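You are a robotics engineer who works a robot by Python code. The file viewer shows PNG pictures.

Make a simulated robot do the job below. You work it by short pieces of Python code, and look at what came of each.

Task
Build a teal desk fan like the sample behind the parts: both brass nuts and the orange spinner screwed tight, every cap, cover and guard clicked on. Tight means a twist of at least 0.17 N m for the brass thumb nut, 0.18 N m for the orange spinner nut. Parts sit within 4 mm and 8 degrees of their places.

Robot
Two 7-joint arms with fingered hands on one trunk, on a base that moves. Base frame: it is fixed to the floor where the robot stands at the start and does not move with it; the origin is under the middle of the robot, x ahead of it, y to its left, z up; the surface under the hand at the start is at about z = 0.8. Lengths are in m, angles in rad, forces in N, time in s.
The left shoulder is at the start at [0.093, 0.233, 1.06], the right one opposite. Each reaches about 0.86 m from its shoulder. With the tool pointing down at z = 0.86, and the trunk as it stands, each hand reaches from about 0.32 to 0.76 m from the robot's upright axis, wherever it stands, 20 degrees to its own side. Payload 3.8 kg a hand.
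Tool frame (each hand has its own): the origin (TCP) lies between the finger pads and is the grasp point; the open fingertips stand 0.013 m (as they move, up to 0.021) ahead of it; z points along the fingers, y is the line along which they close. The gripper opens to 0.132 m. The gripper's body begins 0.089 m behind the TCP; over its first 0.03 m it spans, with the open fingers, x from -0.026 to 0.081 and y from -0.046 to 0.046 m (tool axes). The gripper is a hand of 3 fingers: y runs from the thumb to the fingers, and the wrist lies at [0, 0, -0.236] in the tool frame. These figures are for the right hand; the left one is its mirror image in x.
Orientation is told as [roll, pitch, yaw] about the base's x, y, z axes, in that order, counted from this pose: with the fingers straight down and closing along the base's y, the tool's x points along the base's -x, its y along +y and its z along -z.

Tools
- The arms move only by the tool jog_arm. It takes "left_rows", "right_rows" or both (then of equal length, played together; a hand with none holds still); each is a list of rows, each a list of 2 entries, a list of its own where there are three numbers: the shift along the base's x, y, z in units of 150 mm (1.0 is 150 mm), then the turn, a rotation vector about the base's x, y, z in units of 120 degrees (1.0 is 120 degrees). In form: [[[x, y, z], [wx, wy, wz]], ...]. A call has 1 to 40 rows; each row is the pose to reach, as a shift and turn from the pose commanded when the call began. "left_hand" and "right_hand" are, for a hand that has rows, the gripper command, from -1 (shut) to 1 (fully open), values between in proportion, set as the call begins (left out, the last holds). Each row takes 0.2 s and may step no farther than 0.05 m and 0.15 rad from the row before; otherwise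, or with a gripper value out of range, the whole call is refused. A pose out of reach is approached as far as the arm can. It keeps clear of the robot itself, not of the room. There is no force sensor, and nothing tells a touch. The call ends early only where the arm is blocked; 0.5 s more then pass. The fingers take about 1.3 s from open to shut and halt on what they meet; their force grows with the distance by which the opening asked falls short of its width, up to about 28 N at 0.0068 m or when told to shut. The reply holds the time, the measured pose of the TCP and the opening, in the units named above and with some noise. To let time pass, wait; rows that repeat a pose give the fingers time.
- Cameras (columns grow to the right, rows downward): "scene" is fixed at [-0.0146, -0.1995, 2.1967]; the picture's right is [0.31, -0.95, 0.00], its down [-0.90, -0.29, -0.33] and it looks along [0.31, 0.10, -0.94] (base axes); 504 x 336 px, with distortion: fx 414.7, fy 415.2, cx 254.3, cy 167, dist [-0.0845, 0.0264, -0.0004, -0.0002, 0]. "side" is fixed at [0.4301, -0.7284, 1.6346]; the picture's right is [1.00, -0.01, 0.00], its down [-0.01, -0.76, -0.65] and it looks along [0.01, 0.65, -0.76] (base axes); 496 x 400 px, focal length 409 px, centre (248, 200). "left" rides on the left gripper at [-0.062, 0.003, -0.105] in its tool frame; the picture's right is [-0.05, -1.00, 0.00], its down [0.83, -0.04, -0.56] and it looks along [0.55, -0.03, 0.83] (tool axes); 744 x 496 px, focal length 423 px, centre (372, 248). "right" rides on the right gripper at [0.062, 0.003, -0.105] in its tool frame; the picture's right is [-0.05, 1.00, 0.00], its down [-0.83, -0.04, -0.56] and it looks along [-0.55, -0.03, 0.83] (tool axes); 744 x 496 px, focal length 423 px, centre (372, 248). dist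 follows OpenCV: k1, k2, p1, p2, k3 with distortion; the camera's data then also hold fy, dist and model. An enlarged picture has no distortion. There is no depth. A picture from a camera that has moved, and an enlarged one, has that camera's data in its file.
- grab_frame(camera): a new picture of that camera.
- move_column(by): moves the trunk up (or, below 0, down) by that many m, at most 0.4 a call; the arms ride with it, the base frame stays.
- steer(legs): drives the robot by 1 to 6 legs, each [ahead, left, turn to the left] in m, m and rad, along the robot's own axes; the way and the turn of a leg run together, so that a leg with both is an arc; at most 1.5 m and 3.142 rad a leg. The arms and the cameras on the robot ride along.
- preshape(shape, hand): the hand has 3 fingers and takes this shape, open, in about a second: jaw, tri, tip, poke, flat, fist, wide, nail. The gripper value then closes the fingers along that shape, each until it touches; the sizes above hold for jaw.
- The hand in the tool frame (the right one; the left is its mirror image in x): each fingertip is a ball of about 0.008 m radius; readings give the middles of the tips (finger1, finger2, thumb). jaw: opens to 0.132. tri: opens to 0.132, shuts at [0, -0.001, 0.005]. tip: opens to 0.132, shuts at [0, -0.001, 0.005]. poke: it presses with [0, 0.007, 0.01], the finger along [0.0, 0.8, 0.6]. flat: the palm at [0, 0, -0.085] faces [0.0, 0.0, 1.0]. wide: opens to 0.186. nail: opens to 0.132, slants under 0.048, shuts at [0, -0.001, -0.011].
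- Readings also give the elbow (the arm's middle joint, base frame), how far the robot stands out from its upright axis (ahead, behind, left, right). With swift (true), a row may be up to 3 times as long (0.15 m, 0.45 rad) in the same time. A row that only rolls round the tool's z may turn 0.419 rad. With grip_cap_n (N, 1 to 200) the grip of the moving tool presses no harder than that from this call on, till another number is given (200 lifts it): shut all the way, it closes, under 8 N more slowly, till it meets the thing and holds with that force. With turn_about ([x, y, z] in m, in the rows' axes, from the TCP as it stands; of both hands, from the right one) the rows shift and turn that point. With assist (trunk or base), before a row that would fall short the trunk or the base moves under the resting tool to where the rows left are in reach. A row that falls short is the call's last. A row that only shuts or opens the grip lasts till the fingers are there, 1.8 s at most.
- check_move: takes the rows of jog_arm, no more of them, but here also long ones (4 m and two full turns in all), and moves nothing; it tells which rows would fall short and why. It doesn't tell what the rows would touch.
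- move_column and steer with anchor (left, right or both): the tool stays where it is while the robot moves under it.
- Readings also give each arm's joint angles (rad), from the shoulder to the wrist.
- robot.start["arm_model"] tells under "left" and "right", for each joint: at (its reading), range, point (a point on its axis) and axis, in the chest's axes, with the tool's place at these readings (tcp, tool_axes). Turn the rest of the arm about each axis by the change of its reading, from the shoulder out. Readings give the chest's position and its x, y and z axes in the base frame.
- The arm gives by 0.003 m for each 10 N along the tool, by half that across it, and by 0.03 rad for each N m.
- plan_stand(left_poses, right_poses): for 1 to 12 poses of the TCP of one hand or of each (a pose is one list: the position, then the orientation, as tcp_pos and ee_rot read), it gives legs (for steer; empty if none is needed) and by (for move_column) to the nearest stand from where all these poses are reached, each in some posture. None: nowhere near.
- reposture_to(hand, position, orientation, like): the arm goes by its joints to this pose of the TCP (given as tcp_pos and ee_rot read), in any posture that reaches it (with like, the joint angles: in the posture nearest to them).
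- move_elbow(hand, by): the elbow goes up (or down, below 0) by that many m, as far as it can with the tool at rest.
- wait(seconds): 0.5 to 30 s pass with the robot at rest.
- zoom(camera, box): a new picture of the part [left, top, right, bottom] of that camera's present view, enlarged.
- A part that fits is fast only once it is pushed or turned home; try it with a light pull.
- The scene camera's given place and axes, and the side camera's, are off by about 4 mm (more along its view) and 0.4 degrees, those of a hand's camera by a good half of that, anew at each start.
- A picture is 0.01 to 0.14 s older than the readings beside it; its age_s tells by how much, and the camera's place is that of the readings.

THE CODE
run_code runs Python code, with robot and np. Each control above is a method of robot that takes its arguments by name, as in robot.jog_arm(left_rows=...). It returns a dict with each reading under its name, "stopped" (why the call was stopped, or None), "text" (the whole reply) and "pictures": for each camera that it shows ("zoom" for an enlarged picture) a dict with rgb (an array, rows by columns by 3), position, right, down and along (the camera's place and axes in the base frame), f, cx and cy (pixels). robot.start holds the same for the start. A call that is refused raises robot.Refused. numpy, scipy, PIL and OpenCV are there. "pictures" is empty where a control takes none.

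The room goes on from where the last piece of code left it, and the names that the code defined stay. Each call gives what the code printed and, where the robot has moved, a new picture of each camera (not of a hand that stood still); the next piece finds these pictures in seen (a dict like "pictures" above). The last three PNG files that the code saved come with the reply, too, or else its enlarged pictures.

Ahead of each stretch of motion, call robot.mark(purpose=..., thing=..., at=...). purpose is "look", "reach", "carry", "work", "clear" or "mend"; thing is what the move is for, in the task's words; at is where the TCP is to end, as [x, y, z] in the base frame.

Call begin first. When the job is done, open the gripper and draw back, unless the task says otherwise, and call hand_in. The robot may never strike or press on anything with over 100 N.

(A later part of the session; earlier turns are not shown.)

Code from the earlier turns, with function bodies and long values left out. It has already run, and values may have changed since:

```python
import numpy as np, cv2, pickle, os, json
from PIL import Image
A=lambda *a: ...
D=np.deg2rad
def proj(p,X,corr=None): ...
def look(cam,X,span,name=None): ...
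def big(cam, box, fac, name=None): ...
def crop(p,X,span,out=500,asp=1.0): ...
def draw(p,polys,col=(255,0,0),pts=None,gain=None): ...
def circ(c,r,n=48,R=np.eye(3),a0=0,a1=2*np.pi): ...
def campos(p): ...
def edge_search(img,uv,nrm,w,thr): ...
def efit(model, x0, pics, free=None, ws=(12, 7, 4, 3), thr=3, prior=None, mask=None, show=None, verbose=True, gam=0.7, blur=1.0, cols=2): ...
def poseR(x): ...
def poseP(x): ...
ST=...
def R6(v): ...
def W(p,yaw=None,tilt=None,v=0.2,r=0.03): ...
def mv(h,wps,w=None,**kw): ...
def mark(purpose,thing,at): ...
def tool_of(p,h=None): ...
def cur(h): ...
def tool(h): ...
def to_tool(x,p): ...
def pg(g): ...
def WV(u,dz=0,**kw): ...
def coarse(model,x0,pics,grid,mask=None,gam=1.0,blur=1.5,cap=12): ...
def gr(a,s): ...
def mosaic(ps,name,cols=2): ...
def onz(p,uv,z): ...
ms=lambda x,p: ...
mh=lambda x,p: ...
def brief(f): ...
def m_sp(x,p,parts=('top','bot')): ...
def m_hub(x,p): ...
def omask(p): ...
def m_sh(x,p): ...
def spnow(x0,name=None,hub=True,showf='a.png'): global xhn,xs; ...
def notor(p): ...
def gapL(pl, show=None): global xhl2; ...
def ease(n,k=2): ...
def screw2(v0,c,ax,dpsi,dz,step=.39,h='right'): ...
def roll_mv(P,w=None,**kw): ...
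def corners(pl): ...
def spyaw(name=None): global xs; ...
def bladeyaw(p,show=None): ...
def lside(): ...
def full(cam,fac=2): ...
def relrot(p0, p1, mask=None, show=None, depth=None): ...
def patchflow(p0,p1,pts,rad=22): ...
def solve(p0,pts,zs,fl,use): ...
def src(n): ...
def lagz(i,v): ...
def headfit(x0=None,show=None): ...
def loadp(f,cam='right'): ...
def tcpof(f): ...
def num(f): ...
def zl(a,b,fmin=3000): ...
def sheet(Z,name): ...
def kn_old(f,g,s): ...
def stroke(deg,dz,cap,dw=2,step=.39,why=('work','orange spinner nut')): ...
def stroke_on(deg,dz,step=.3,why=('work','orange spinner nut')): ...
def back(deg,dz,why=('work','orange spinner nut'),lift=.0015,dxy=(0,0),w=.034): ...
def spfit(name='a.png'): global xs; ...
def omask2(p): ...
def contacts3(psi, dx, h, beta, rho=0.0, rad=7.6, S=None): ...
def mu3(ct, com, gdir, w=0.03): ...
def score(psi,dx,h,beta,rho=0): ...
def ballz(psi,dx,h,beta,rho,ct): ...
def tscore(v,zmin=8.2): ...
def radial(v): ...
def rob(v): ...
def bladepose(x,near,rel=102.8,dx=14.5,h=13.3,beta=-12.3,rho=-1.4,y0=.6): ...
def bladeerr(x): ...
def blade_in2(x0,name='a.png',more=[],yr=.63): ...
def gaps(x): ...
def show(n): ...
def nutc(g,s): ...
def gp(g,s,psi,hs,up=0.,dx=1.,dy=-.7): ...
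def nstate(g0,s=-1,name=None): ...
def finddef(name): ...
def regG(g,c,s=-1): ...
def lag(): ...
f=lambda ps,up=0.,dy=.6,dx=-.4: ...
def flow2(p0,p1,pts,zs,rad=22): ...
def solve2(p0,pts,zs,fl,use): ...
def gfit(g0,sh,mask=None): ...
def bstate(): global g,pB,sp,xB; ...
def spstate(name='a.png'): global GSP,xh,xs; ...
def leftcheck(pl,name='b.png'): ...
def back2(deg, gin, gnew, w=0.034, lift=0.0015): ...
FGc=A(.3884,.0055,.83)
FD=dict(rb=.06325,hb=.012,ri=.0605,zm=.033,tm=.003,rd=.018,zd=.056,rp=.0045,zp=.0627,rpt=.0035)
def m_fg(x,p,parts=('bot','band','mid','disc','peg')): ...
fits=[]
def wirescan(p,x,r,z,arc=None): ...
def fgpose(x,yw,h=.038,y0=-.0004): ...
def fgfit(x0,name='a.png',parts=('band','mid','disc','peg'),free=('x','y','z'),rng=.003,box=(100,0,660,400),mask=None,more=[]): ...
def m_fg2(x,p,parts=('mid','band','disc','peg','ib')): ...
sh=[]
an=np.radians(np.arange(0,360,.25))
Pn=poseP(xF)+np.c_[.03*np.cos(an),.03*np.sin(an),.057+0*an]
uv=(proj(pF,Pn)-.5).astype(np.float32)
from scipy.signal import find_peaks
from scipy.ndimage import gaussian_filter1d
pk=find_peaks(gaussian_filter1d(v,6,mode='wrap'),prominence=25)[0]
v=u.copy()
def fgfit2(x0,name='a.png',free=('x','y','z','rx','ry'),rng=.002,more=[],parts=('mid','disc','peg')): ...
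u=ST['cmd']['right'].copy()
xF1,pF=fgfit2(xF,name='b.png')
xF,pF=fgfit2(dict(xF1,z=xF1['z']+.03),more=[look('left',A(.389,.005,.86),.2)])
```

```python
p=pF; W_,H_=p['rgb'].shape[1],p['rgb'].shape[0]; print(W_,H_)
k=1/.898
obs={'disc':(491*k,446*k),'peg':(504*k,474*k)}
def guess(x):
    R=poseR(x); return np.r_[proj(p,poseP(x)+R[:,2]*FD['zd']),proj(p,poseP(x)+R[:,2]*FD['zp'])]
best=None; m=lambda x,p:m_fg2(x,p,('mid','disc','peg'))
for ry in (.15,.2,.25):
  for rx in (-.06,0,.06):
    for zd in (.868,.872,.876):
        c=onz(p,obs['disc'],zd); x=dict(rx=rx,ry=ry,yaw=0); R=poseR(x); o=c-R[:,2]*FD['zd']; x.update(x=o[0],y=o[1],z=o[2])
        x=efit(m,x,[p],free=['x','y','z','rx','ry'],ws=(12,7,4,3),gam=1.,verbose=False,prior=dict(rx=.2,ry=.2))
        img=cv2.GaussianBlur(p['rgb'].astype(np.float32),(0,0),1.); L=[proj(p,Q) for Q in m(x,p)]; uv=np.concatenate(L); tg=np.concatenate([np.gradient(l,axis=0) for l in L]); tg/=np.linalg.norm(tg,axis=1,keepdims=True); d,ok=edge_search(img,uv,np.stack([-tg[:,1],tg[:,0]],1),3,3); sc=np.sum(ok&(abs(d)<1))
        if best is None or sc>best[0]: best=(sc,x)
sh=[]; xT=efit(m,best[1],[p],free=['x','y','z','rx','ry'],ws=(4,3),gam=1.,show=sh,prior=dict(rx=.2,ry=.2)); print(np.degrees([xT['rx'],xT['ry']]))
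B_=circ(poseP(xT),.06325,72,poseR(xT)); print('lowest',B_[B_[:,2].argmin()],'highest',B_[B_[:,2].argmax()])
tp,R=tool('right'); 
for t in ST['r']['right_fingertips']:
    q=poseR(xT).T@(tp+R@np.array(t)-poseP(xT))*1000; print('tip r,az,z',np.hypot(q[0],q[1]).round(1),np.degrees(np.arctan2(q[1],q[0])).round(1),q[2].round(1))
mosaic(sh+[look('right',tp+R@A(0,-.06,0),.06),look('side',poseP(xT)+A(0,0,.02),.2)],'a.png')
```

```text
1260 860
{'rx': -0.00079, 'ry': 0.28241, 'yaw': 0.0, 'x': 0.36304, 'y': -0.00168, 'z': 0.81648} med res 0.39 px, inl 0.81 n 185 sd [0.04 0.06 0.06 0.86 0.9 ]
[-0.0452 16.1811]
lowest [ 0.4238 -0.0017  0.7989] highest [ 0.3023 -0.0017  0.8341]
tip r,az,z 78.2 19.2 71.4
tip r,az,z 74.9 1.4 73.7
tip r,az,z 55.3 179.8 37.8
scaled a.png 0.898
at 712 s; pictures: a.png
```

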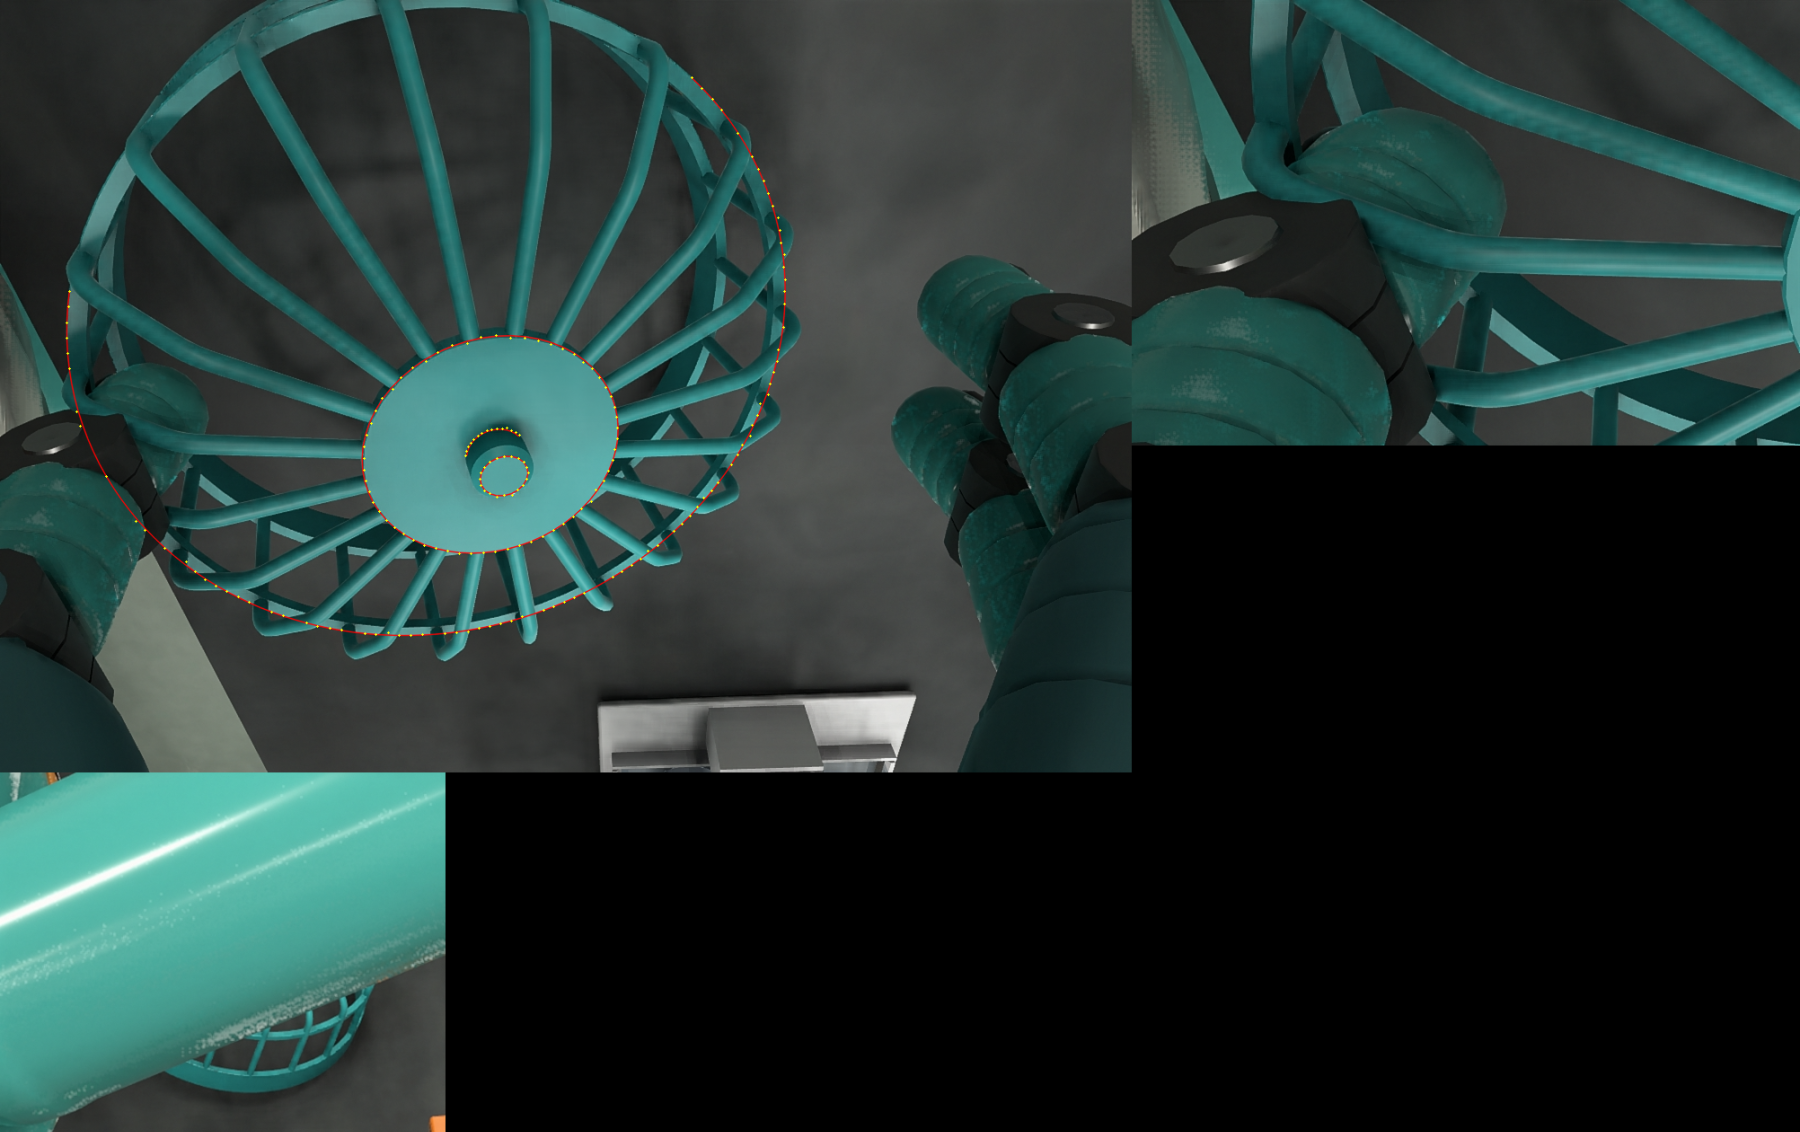

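```python
print('table edge',onz(pF,(140/.898,560/.898),.8003),onz(pF,(265/.898,770/.898),.8003))
u=ST['cmd']['right'].copy(); mark('mend','front guard',u[:3]+A(.007,.001,-.031))
r=mv('right',np.array([u+A(.007*f,.001*f,-.031*f,0,0,0) for f in (.1,.3,.55,.78,.93,1)]),grip_cap_n=200,contact='right')
def fgfind(x0,name='a.png',more=[]):
    x,p=fgfit2(x0,name=name,rng=.008,more=more); tp,R=tool('right'); print(' tilt',np.degrees([x['rx'],x['ry']]).round(1),'tips (r,az,z)',[(lambda q:(round(float(np.hypot(q[0],q[1])),1),round(float(np.degrees(np.arctan2(q[1],q[0]))),1),round(float(q[2]),1)))(poseR(x).T@(tp+R@np.array(t)-poseP(x))*1000) for t in ST['r']['right_fingertips']]); return x,p
xF,pF=fgfind(dict(x=.383,y=0,z=.7988,rx=0,ry=0,yaw=0))
```

```text
table edge [ 0.2652 -0.0982  0.8003] [ 0.2852 -0.2072  0.8003]
t 713.0 right p [0.3957 0.0073 0.8401] yaw -84.08 tilt [-0.08 -0.19] | meas-cmd mm [-0.5  0.9 -0.3] deg [ 0.   -0.04  0.05] | w 0.1159 tips [[0.012, 0.0662, 0.0072], [-0.0119, 0.0654, 0.0053], [0.0001, -0.0664, 0.0044]] q [2.491, 0.663, -1.641, 2.314, 1.792, -1.14, 2.086]
Traceback (most recent call last):
  File "code408", line 6, in <module>
    xF,pF=fgfind(dict(x=.383,y=0,z=.7988,rx=0,ry=0,yaw=0))
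          ~~~~~~^^^^^^^^^^^^^^^^^^^^^^^^^^^^^^^^^^^^^^^^^^
  File "code408", line 5, in fgfind
    x,p=fgfit2(x0,name=name,rng=.008,more=more); tp,R=tool('right'); print(' tilt',np.degrees([x['rx'],x['ry']]).round(1),'tips (r,az,z)',[(lambda q:(round(float(np.hypot(q[0],q[1])),1),round(float(np.degrees(np.arctan2(q[1],q[0]))),1),round(float(q[2]),1)))(poseR(x).T@(tp+R@np.array(t)-poseP(x))*1000) for t in ST['r']['right_fingertips']]); return x,p
        ~~~~~~^^^^^^^^^^^^^^^^^^^^^^^^^^^^^^^^^
  File "code405", line 6, in fgfit2
    x=coarse(m,x0,[p],dict(x=gr(rng,.0002),y=gr(rng,.0002),z=gr(.002,.0005)),None,gam=1.)
cv2.error: OpenCV(4.12.0) /io/opencv/modules/imgproc/src/imgwarp.cpp:1713: error: (-215:Assertion failed) dst.cols < SHRT_MAX && dst.rows < SHRT_MAX && src.cols < SHRT_MAX && src.rows < SHRT_MAX in function 'remap'
at 713 s; pictures: scene, right, side, 3668_zoom.png, 3669_zoom.png, 3670_zoom.png
```

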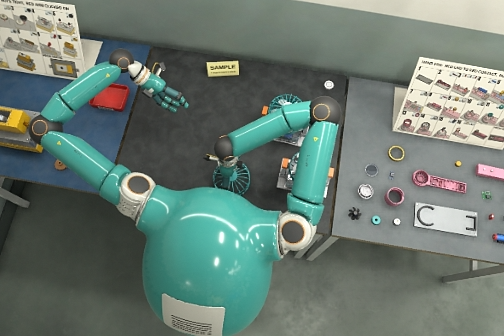

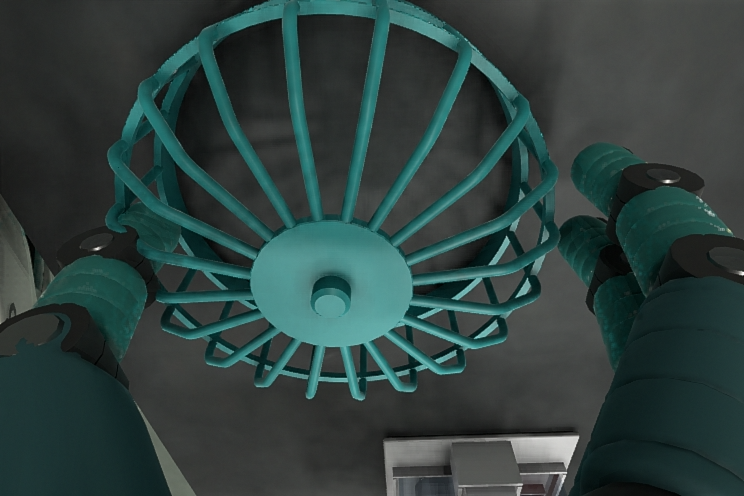

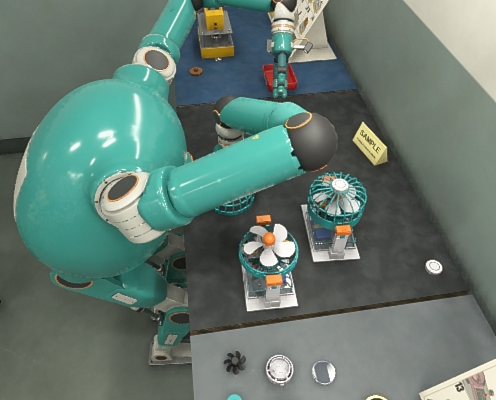

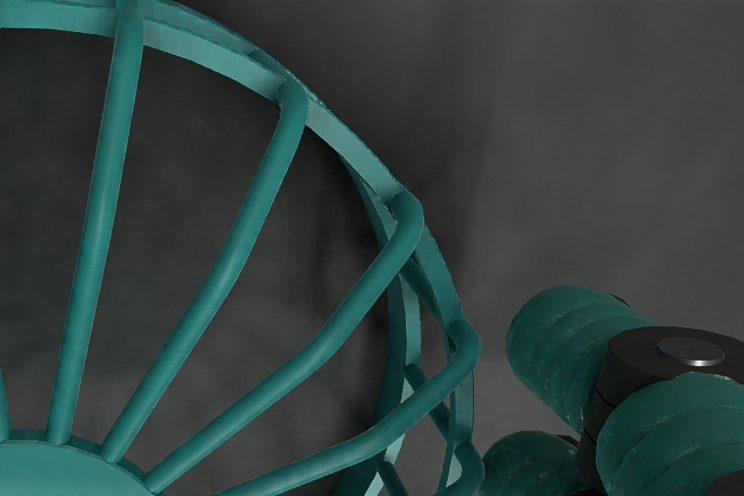

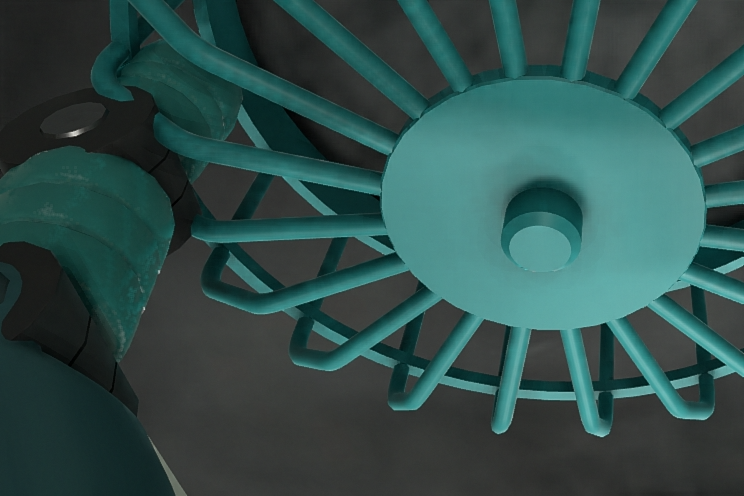

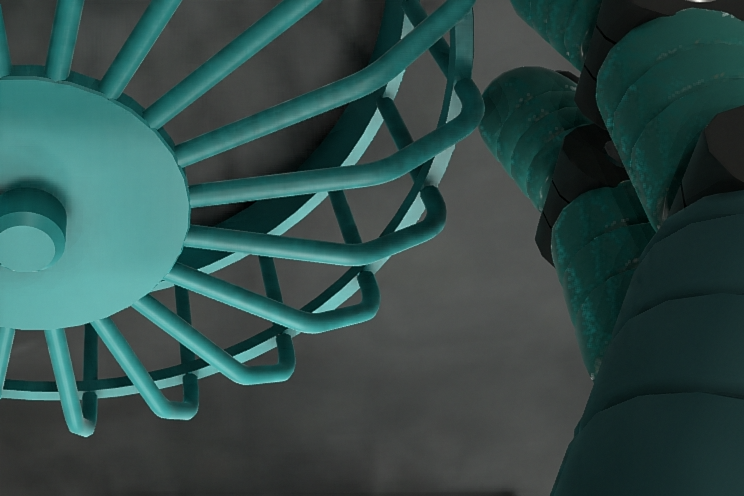

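```python
def fgfit2(x0,name='a.png',free=('x','y','z','rx','ry'),rng=.002,more=[],parts=('mid','disc','peg')):
    p=big('right',[60,0,690,430],2); sh=[]; m=lambda x,p:m_fg2(x,p,parts); x=x0
    if rng>.003: x=coarse(m,x,[p],dict(x=gr(rng,.0005),y=gr(rng,.0005),z=gr(.002,.001)),None,gam=1.,blur=2.5); rng=.001
    x=coarse(m,x,[p],dict(x=gr(rng,.0002),y=gr(rng,.0002),z=gr(.002,.0005)),None,gam=1.)
    x=efit(m,x,[p],free=list(free),ws=(7,4,3,3),gam=1.,show=sh,prior=dict(rx=.05,ry=.05,z=.003))
    if name: mosaic(sh+more,name)
    pg(to_tool(x,p)); return x,p
xF,pF=fgfind(dict(x=.383,y=0,z=.7988,rx=0,ry=0,yaw=0),more=[look('left',A(.36,0,.83),.16)])
```

```text
{'x': 0.38651, 'y': -0.00024, 'z': 0.79908, 'rx': -0.00092, 'ry': -6e-05, 'yaw': 0.0} med res 0.35 px, inl 0.84 n 179 sd [0.04 0.05 0.04 0.68 0.78]
scaled a.png 0.898
in hand mm [ -6.45 -10.07  40.96] axis tilt deg [-0.05  0.18] x-axis [-0.1031  0.9947  0.0032]
 tilt [-0.1 -0. ] tips (r,az,z) [(78.4, 19.6, 34.0), (75.6, 1.8, 35.9), (56.8, 179.3, 36.4)]
at 713 s; pictures: a.png
```

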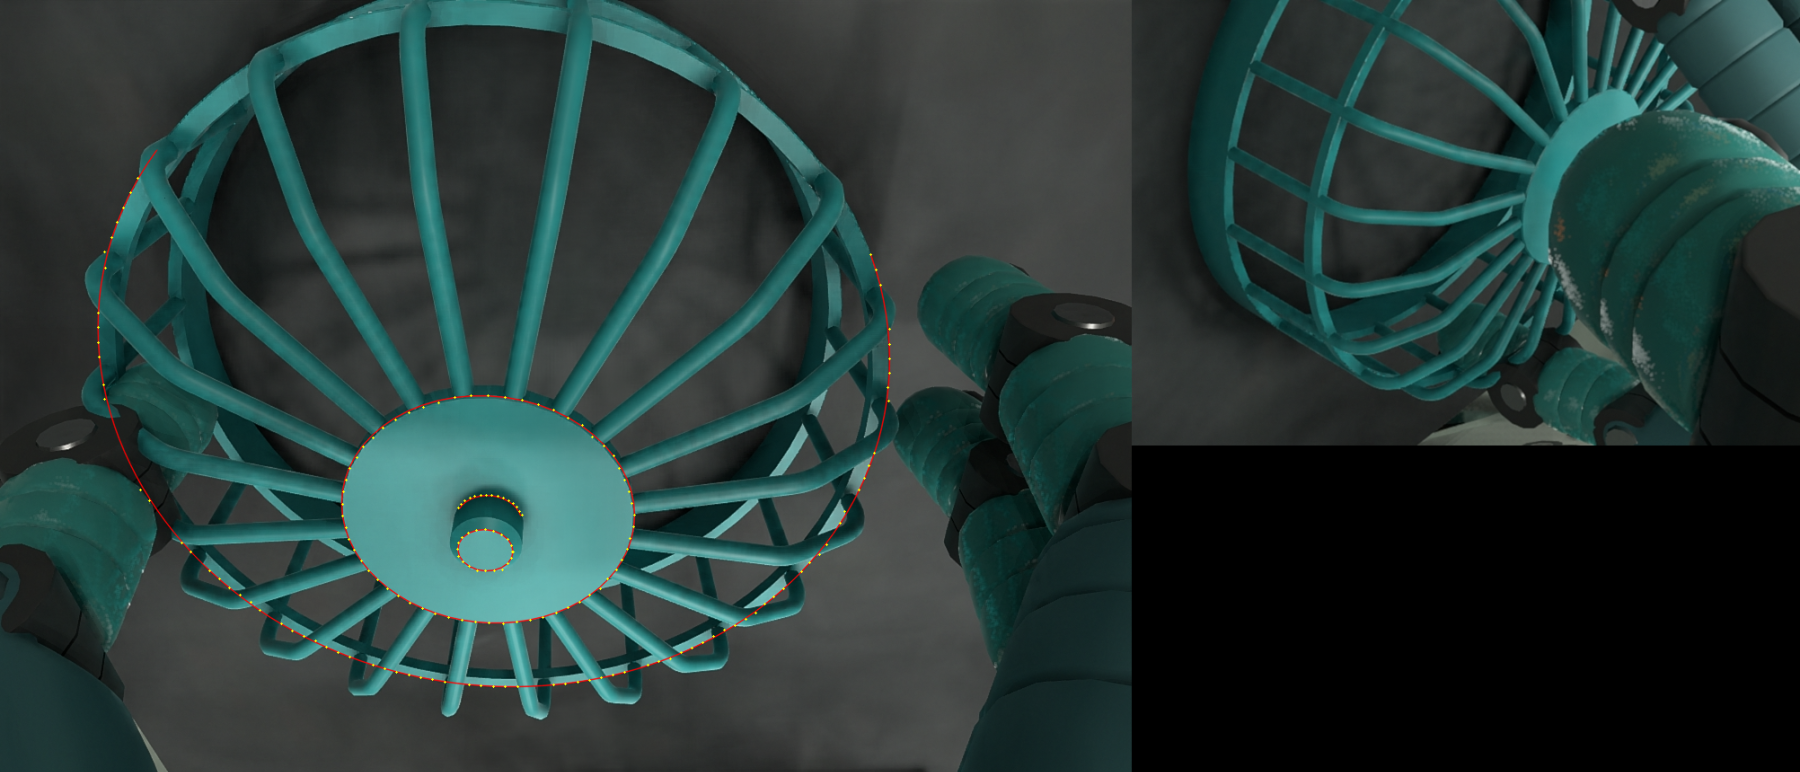

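```python
u=ST['cmd']['right'].copy(); mark('mend','front guard',u[:3]+A(-.010,0,-.009))
r=mv('right',np.array([u+A(dx,dy,dz,0,0,0) for dx,dy,dz in ((0,.0008,-.005),(-.003,.0009,-.008),(-.007,.0009,-.0095),(-.010,.0009,-.0095))]),.132,contact='right')
xF,pF=fgfind(xF,more=[look('left',A(.36,0,.83),.16)])
```

```text
t 714.1 right p [0.3861 0.0088 0.8303] yaw -84.13 tilt [-0.05 -0.21] | meas-cmd mm [-0.2  1.5 -0.6] deg [-0.05 -0.01  0.02] | w 0.1322 tips [[0.0121, 0.0738, 0.005], [-0.0119, 0.0744, 0.0057], [0.0003, -0.0765, 0.004]] q [2.484, 0.63, -1.649, 2.332, 1.759, -1.124, 2.142]
{'x': 0.38672, 'y': 0.00036, 'z': 0.79832, 'rx': -0.00063, 'ry': -0.00101, 'yaw': 0.0} med res 0.44 px, inl 0.82 n 180 sd [0.03 0.06 0.04 0.69 0.7 ]
scaled a.png 0.898
in hand mm [-8.4  -0.32 31.96] axis tilt deg [-0.03  0.15] x-axis [-0.1022  0.9948  0.0027]
 tilt [-0.  -0.1] tips (r,az,z) [(76.8, 21.4, 27.1), (74.7, 3.2, 26.5), (76.7, 179.3, 27.8)]
at 714 s; pictures: scene, right, side, a.png
```

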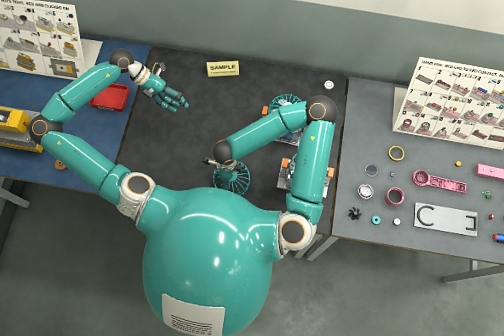

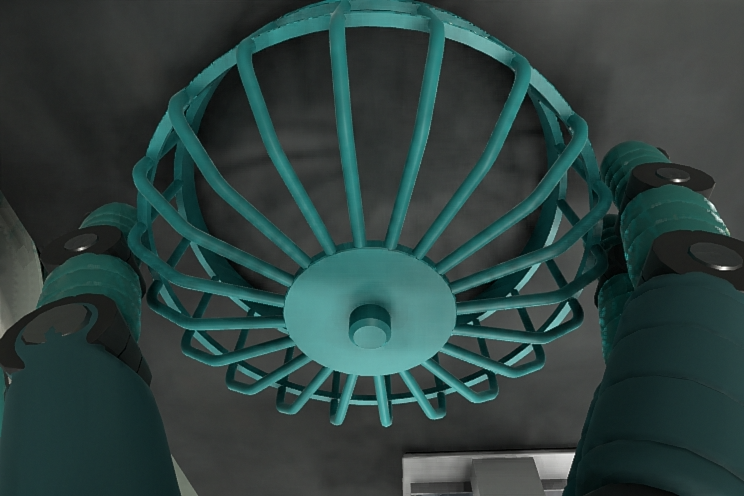

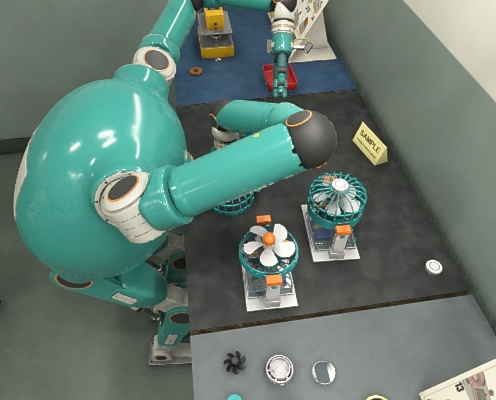

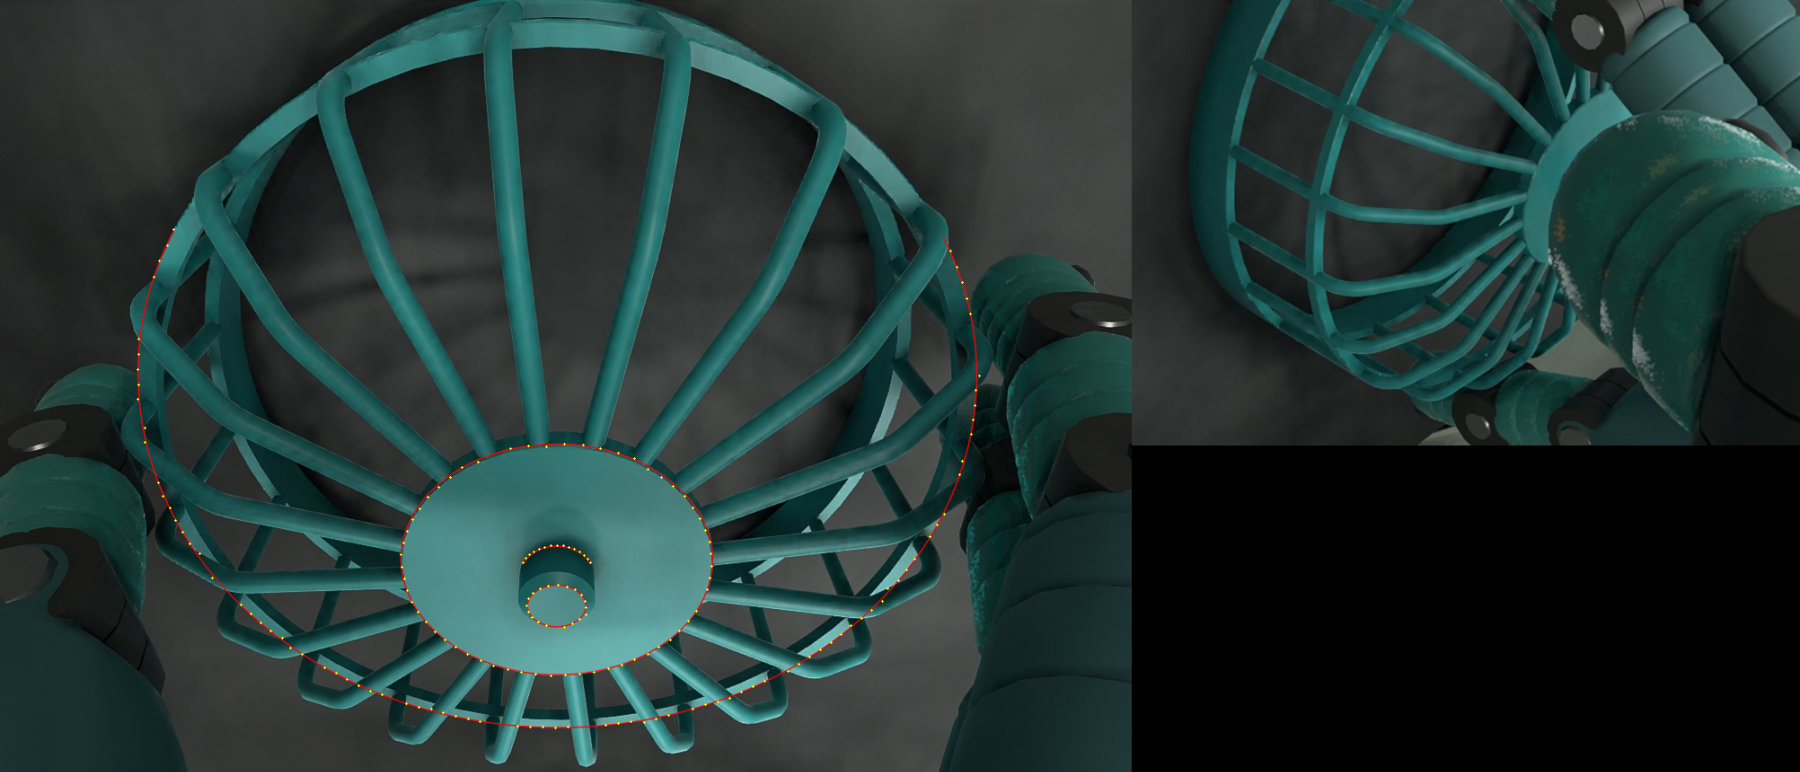

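```python
ST['con']['right']=False
im=np.array(Image.open('b.png').convert('RGB')); q=dict(pF,rgb=im); q.pop('_vis',None); print(im.shape,pF['rgb'].shape)
tp,R=tool_of(q); c=tp+R@A(-.0065,-.0045,.041); x0=dict(x=c[0],y=c[1],z=c[2],rx=0,ry=0,yaw=0); m=lambda x,p:m_fg2(x,p,('mid','disc','peg'))
x=coarse(m,x0,[q],dict(x=gr(.004,.0004),y=gr(.004,.0004),z=gr(.002,.001)),None,gam=1.,blur=2.); sh=[]
x=efit(m,x,[q],free=['x','y','z','rx','ry'],ws=(7,4,3,3),gam=1.,show=sh,prior=dict(rx=.05,ry=.05,z=.003)); pg(to_tool(x,q))
def wires(p,x,r=.03,z=.0583):
    an=np.radians(np.arange(0,360,.25)); Pn=poseP(x)+np.c_[r*np.cos(an),r*np.sin(an),z+0*an]@poseR(x).T; uv=(proj(p,Pn)-.5).astype(np.float32); v=cv2.remap(p['rgb'][...,1].astype(np.float32),uv[None,:,0],uv[None,:,1],cv2.INTER_LINEAR)[0]
    v=v-v.mean(); return np.degrees(np.angle(np.sum(v*np.exp(20j*an))))/20%18
print('phase at closure',wires(q,x),'now',wires(pF,xF))
for t in [[0.0127,0.0587,0.0065],[-0.012,0.0598,0.0051],[0.0,-0.061,0.0042]]:
    k=poseR(x).T@(tp+R@np.array(t)-poseP(x))*1000; print('tip r,az,z',np.hypot(k[0],k[1]).round(1),np.degrees(np.arctan2(k[1],k[0])).round(1),k[2].round(1))
z1=cv2.resize(im[250:600,900:1260],None,fx=2.4,fy=2.4,interpolation=cv2.INTER_CUBIC); z2=cv2.resize(im[330:680,0:360],None,fx=2.4,fy=2.4,interpolation=cv2.INTER_CUBIC)
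mosaic([z2,z1],'c.png')
```

```text
(860, 1260, 3) (860, 1260, 3)
{'x': 0.38494, 'y': 0.00652, 'z': 0.78938, 'rx': 0.00985, 'ry': 0.0009, 'yaw': 0.0} med res 0.34 px, inl 0.96 n 208 sd [0.03 0.05 0.04 0.64 0.74]
in hand mm [-2.08 -1.5  40.9 ] axis tilt deg [-0.64  0.2 ] x-axis [-0.1022  0.9948  0.0046]
phase at closure 0.8663372355155479 now 8.404011737028316
tip r,az,z 62.0 20.0 34.4
tip r,az,z 61.9 -3.0 36.1
tip r,az,z 59.7 -176.5 36.5
at 714 s; pictures: c.png
```

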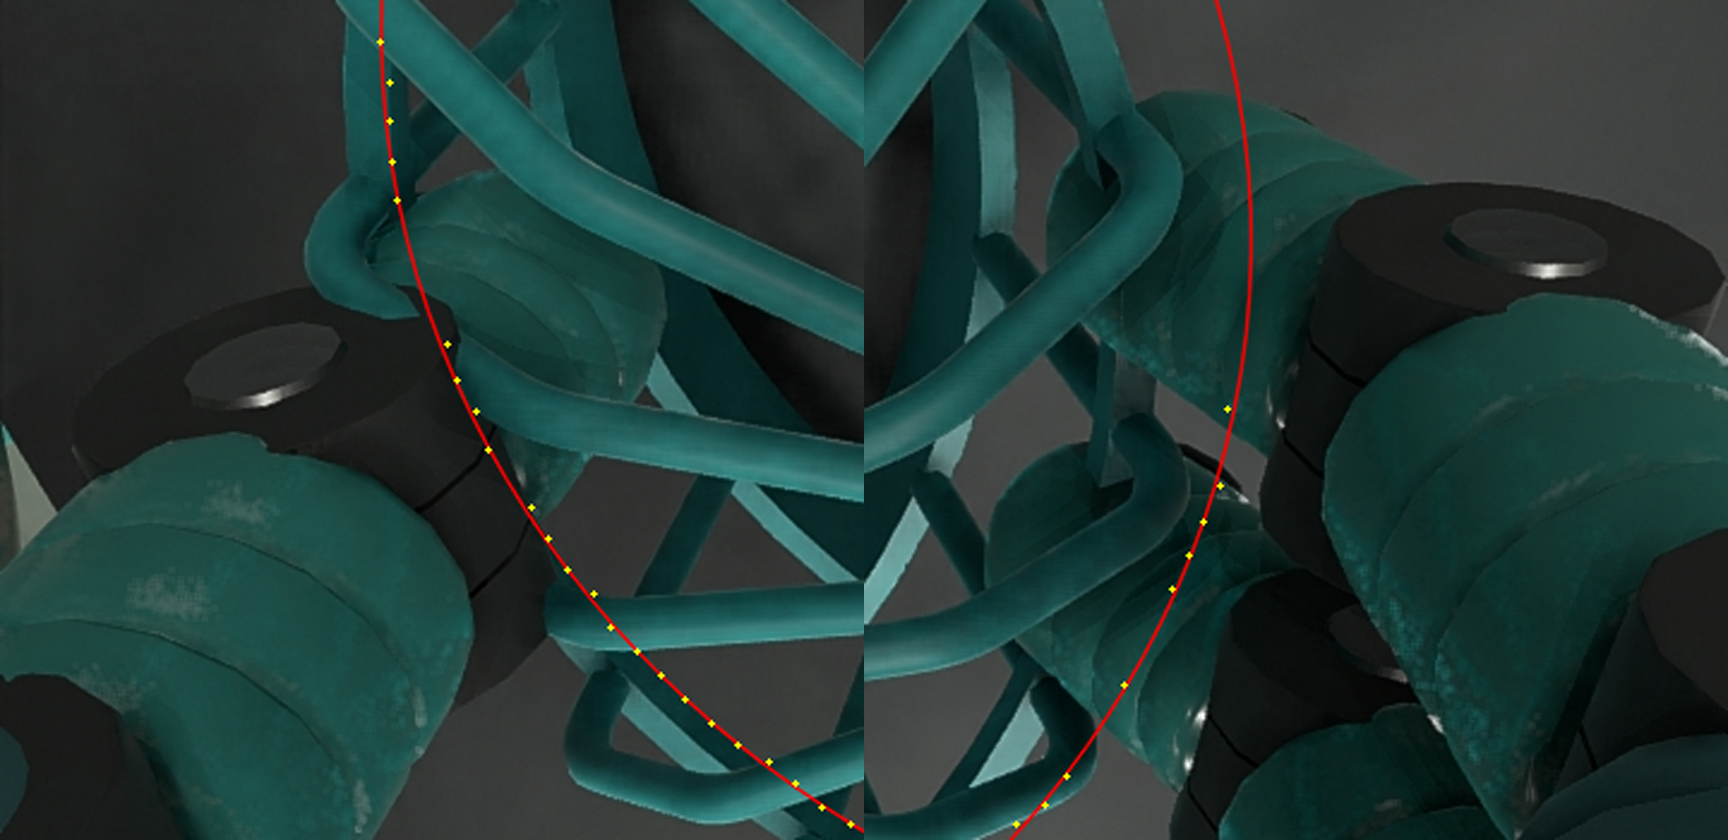

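```python
mk=((im[...,0].astype(int)-im[...,2]>12)&(im[...,0]>60)).astype(np.uint8); mk=cv2.dilate(mk,np.ones((5,5)))
im2=cv2.inpaint(im,mk,3,cv2.INPAINT_TELEA); q=dict(pF,rgb=im2); q.pop('_vis',None)
c=onz(q,(583,555),tp[2]-.041+.0602)-A(0,0,.0602); x0=dict(x=c[0],y=c[1],z=c[2],rx=0,ry=0,yaw=0); sh=[]
x=coarse(m,x0,[q],dict(x=gr(.003,.0003),y=gr(.003,.0003),z=gr(.002,.001)),None,gam=1.,blur=2.)
x=efit(m,x,[q],free=['x','y','z','rx','ry'],ws=(7,4,3,3),gam=1.,show=sh,prior=dict(rx=.05,ry=.05,z=.003)); pg(to_tool(x,q))
print('phase at closure',wires(q,x))
for t in [[0.0127,0.0587,0.0065],[-0.012,0.0598,0.0051],[0.0,-0.061,0.0042]]:
    k=poseR(x).T@(tp+R@np.array(t)-poseP(x))*1000; print('tip r,az,z',np.hypot(k[0],k[1]).round(1),np.degrees(np.arctan2(k[1],k[0])).round(1),k[2].round(1))
# wire path from the side view of the left camera
def wirepath(x,prof,ph):
    return [poseP(x)+np.array([[r*np.cos(a),r*np.sin(a),z] for r,z in prof])@poseR(x).T for a in np.radians(ph+18*np.arange(20))]
prof=[(.0618,.0116),(.0618,.041),(.0585,.0475),(.042,.0555),(.021,.058)]
mosaic([sh[0],draw(crop('left_fg3',FGc,.17,850),wirepath(fits[1],prof,10.6))],'c.png')
```

```text
{'x': 0.3813, 'y': 0.00261, 'z': 0.7884, 'rx': -0.00629, 'ry': 0.00877, 'yaw': 0.0} med res 0.45 px, inl 0.77 n 169 sd [0.04 0.06 0.05 0.79 0.83]
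in hand mm [-5.6  -5.52 41.87] axis tilt deg [0.24 0.74] x-axis [-0.1022  0.9947  0.0125]
phase at closure 9.980802342513162
tip r,az,z 66.3 21.8 36.3
tip r,az,z 65.2 0.1 37.6
tip r,az,z 56.2 -179.7 37.0
scaled c.png 0.853
at 714 s; pictures: c.png
```

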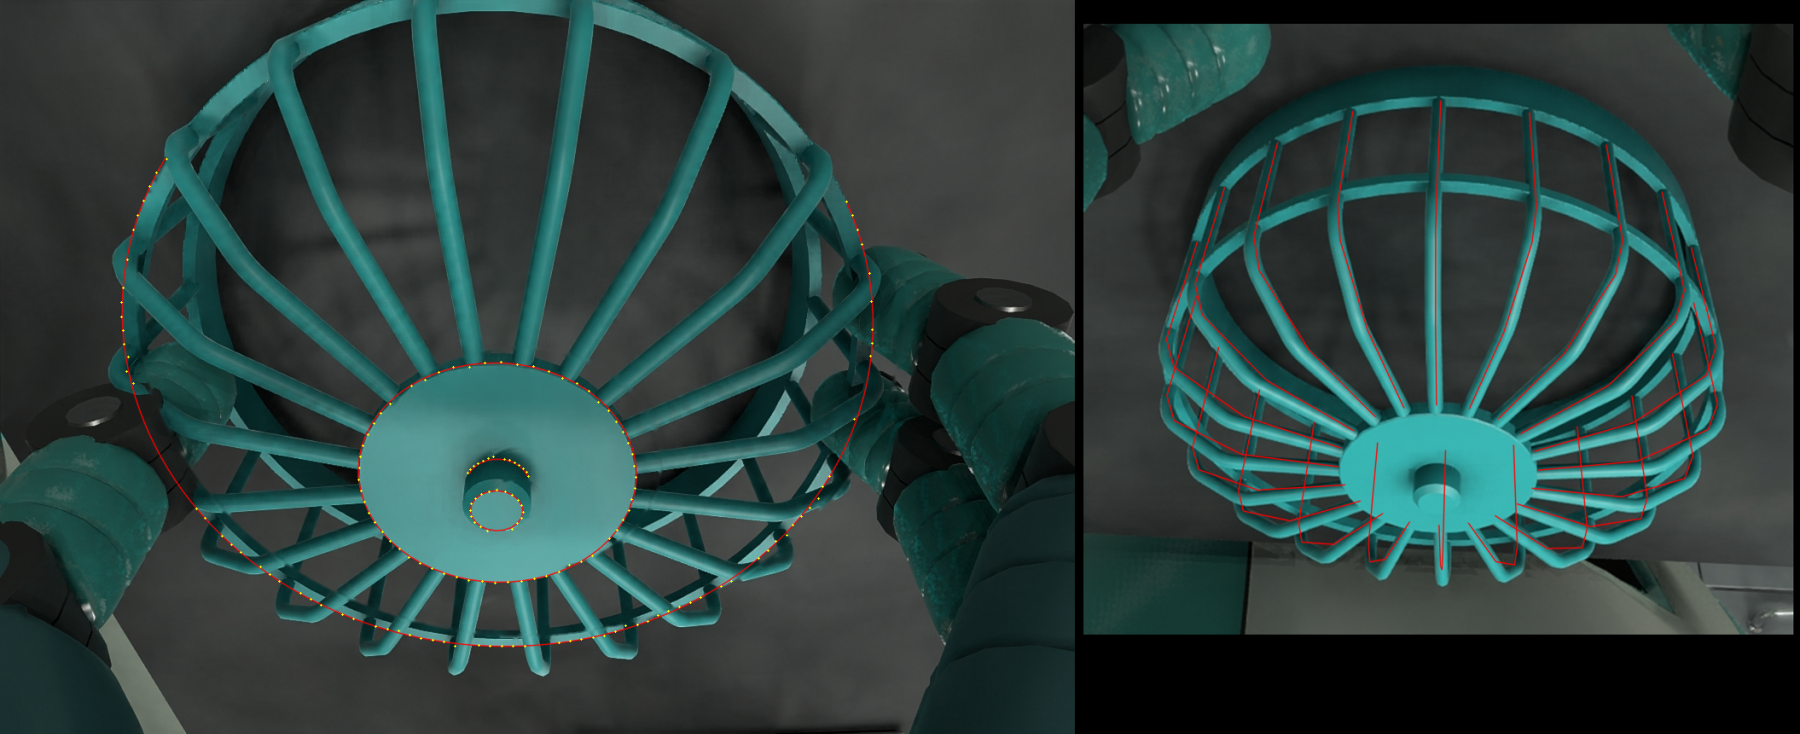

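```python
ph=np.mean([wires(pF,xF,r,z) for r,z in ((.026,.058),(.03,.0578),(.036,.0575))]); print(ph,[wires(pF,xF,r,z).round(2) for r,z in ((.026,.058),(.03,.0578),(.036,.0575))])
ST['cmd']['right']=cur('right').copy(); u=ST['cmd']['right'].copy()
v=fgpose(dict(xF,rx=0,ry=0),D(ph-90),h=.037,y0=.0024); print(v,u)
mark('mend','front guard',v)
r=mv('right',[W(u[:3]+A(0,0,.008),v=.05,r=.004),WV(v,v=.05)])
xF,pF=fgfind(xF); print('phase',[wires(pF,xF,r,z).round(2) for r,z in ((.026,.058),(.03,.0578),(.036,.0575))],'hand',np.degrees(cur('right')[3])+90)
```

```text
8.325071161692888 [np.float64(8.36), np.float64(8.34), np.float64(8.27)]
[ 0.3843  0.      0.8398 -1.4255  0.0011 -0.0078] [ 0.3861  0.0088  0.8303 -1.4684 -0.0008 -0.0037]
t 715.0 right p [ 0.3842 -0.0002  0.8399] yaw -81.69 tilt [ 0.05 -0.45] | meas-cmd mm [-0.6 -0.7  0.6] deg [-0.06 -0.07 -0.03] | w 0.1321 tips [[0.0121, 0.0738, 0.005], [-0.0119, 0.0744, 0.0057], [0.0001, -0.075, 0.0041]] q [2.496, 0.667, -1.628, 2.368, 1.777, -1.138, 2.101]
{'x': 0.38666, 'y': 0.0007, 'z': 0.79827, 'rx': -0.00075, 'ry': 0.00063, 'yaw': 0.0} med res 0.37 px, inl 0.84 n 184 sd [0.03 0.05 0.04 0.71 0.72]
in hand mm [ 0.49  2.26 41.7 ] axis tilt deg [0.02 0.5 ] x-axis [-0.1445  0.9895  0.0085]
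 tilt [-0.  0.] tips (r,az,z) [(72.2, 17.6, 37.3), (72.9, -1.5, 36.6), (77.6, -171.4, 36.9)]
phase [np.float64(8.68), np.float64(8.37), np.float64(8.38)] hand 8.309541593081164
at 715 s; pictures: scene, right, side, a.png
```

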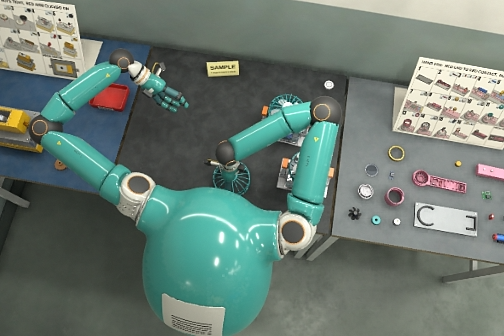

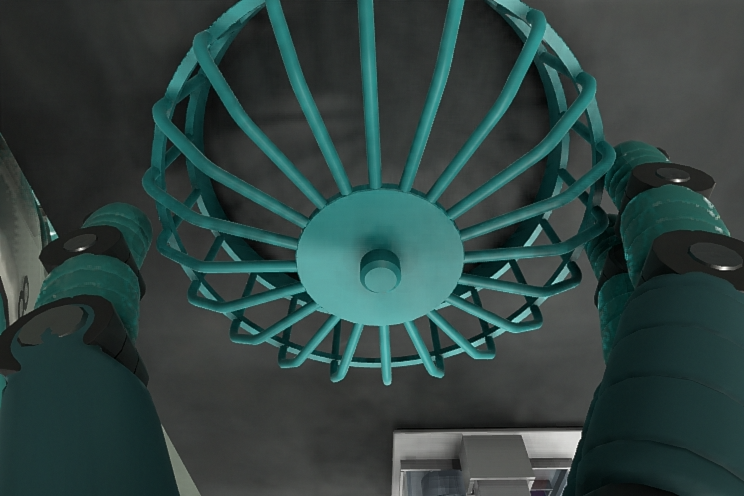

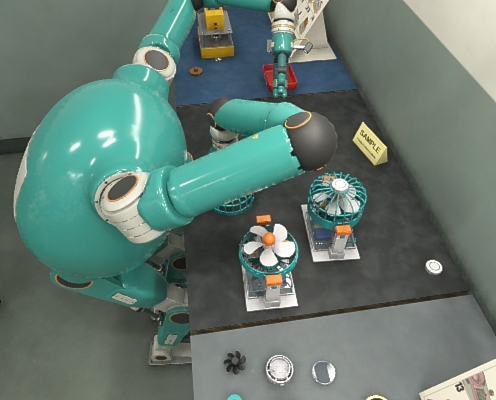

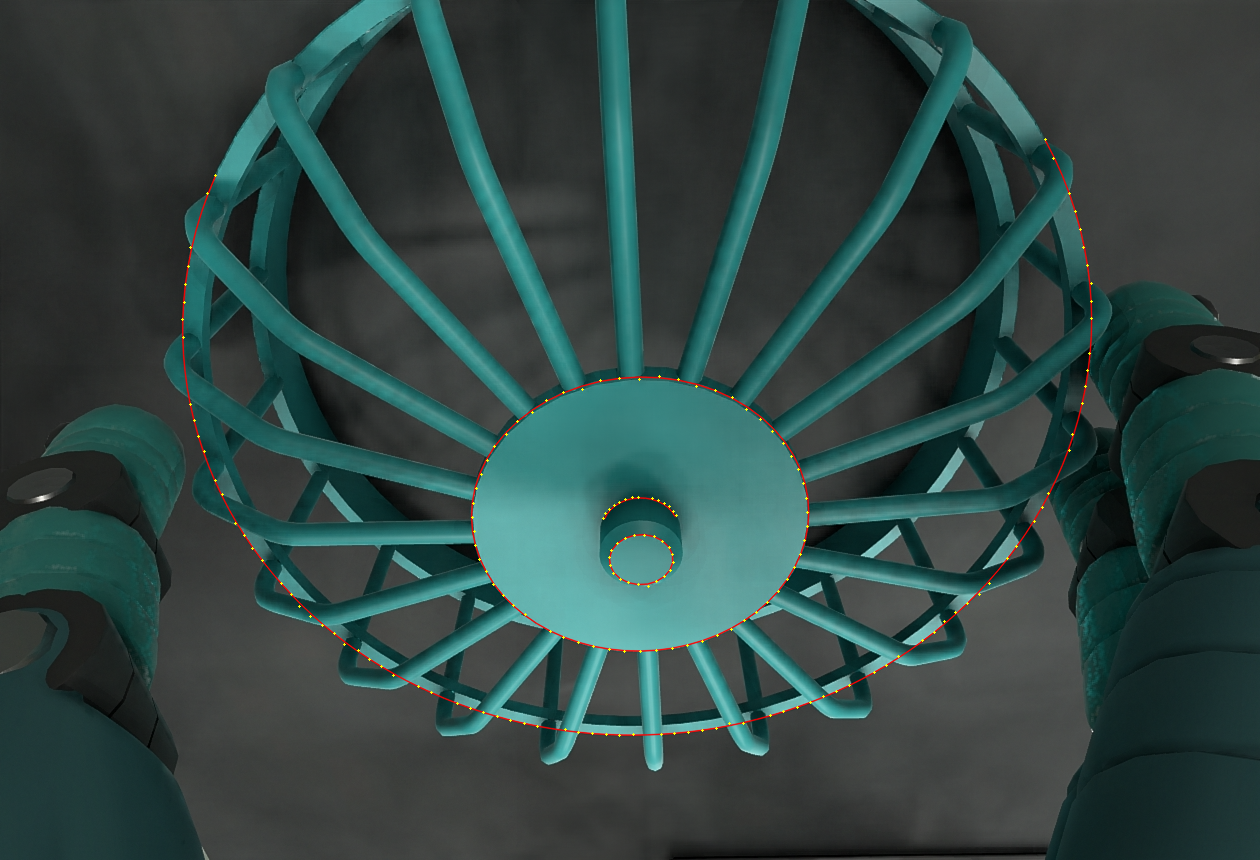

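```python
u=ST['cmd']['right'].copy()
r=mv('right',np.tile(u,(2,1)),.096,grip_cap_n=12,contact='right')
xF,pF=fgfind(xF); print('phase',[wires(pF,xF,r,z).round(2) for r,z in ((.026,.058),(.03,.0578),(.036,.0575))],'hand',np.degrees(cur('right')[3])+90)
```

```text
t 716.4 right p [ 0.3843 -0.0012  0.8405] yaw -81.72 tilt [-0.01 -0.33] | meas-cmd mm [ 0.1 -1.   0.5] deg [-0.03 -0.06  0.12] | w 0.1174 tips [[0.0123, 0.0654, 0.0049], [-0.0122, 0.065, 0.006], [-0.0004, -0.0675, 0.0049]] q [2.494, 0.667, -1.628, 2.365, 1.78, -1.138, 2.1]
{'x': 0.3874, 'y': -0.00052, 'z': 0.7988, 'rx': -0.00162, 'ry': -0.00152, 'yaw': 0.0} med res 0.45 px, inl 0.85 n 188 sd [0.04 0.06 0.05 0.74 0.8 ]
in hand mm [ 0.26  2.94 41.68] axis tilt deg [0.04 0.25] x-axis [-0.144   0.9896  0.0043]
 tilt [-0.1 -0.1] tips (r,az,z) [(63.4, 19.2, 37.1), (63.2, -3.1, 35.9), (70.6, -171.2, 36.5)]
phase [np.float64(8.1), np.float64(7.92), np.float64(7.84)] hand 8.281635628320501
at 716 s; pictures: scene, right, side, a.png
```

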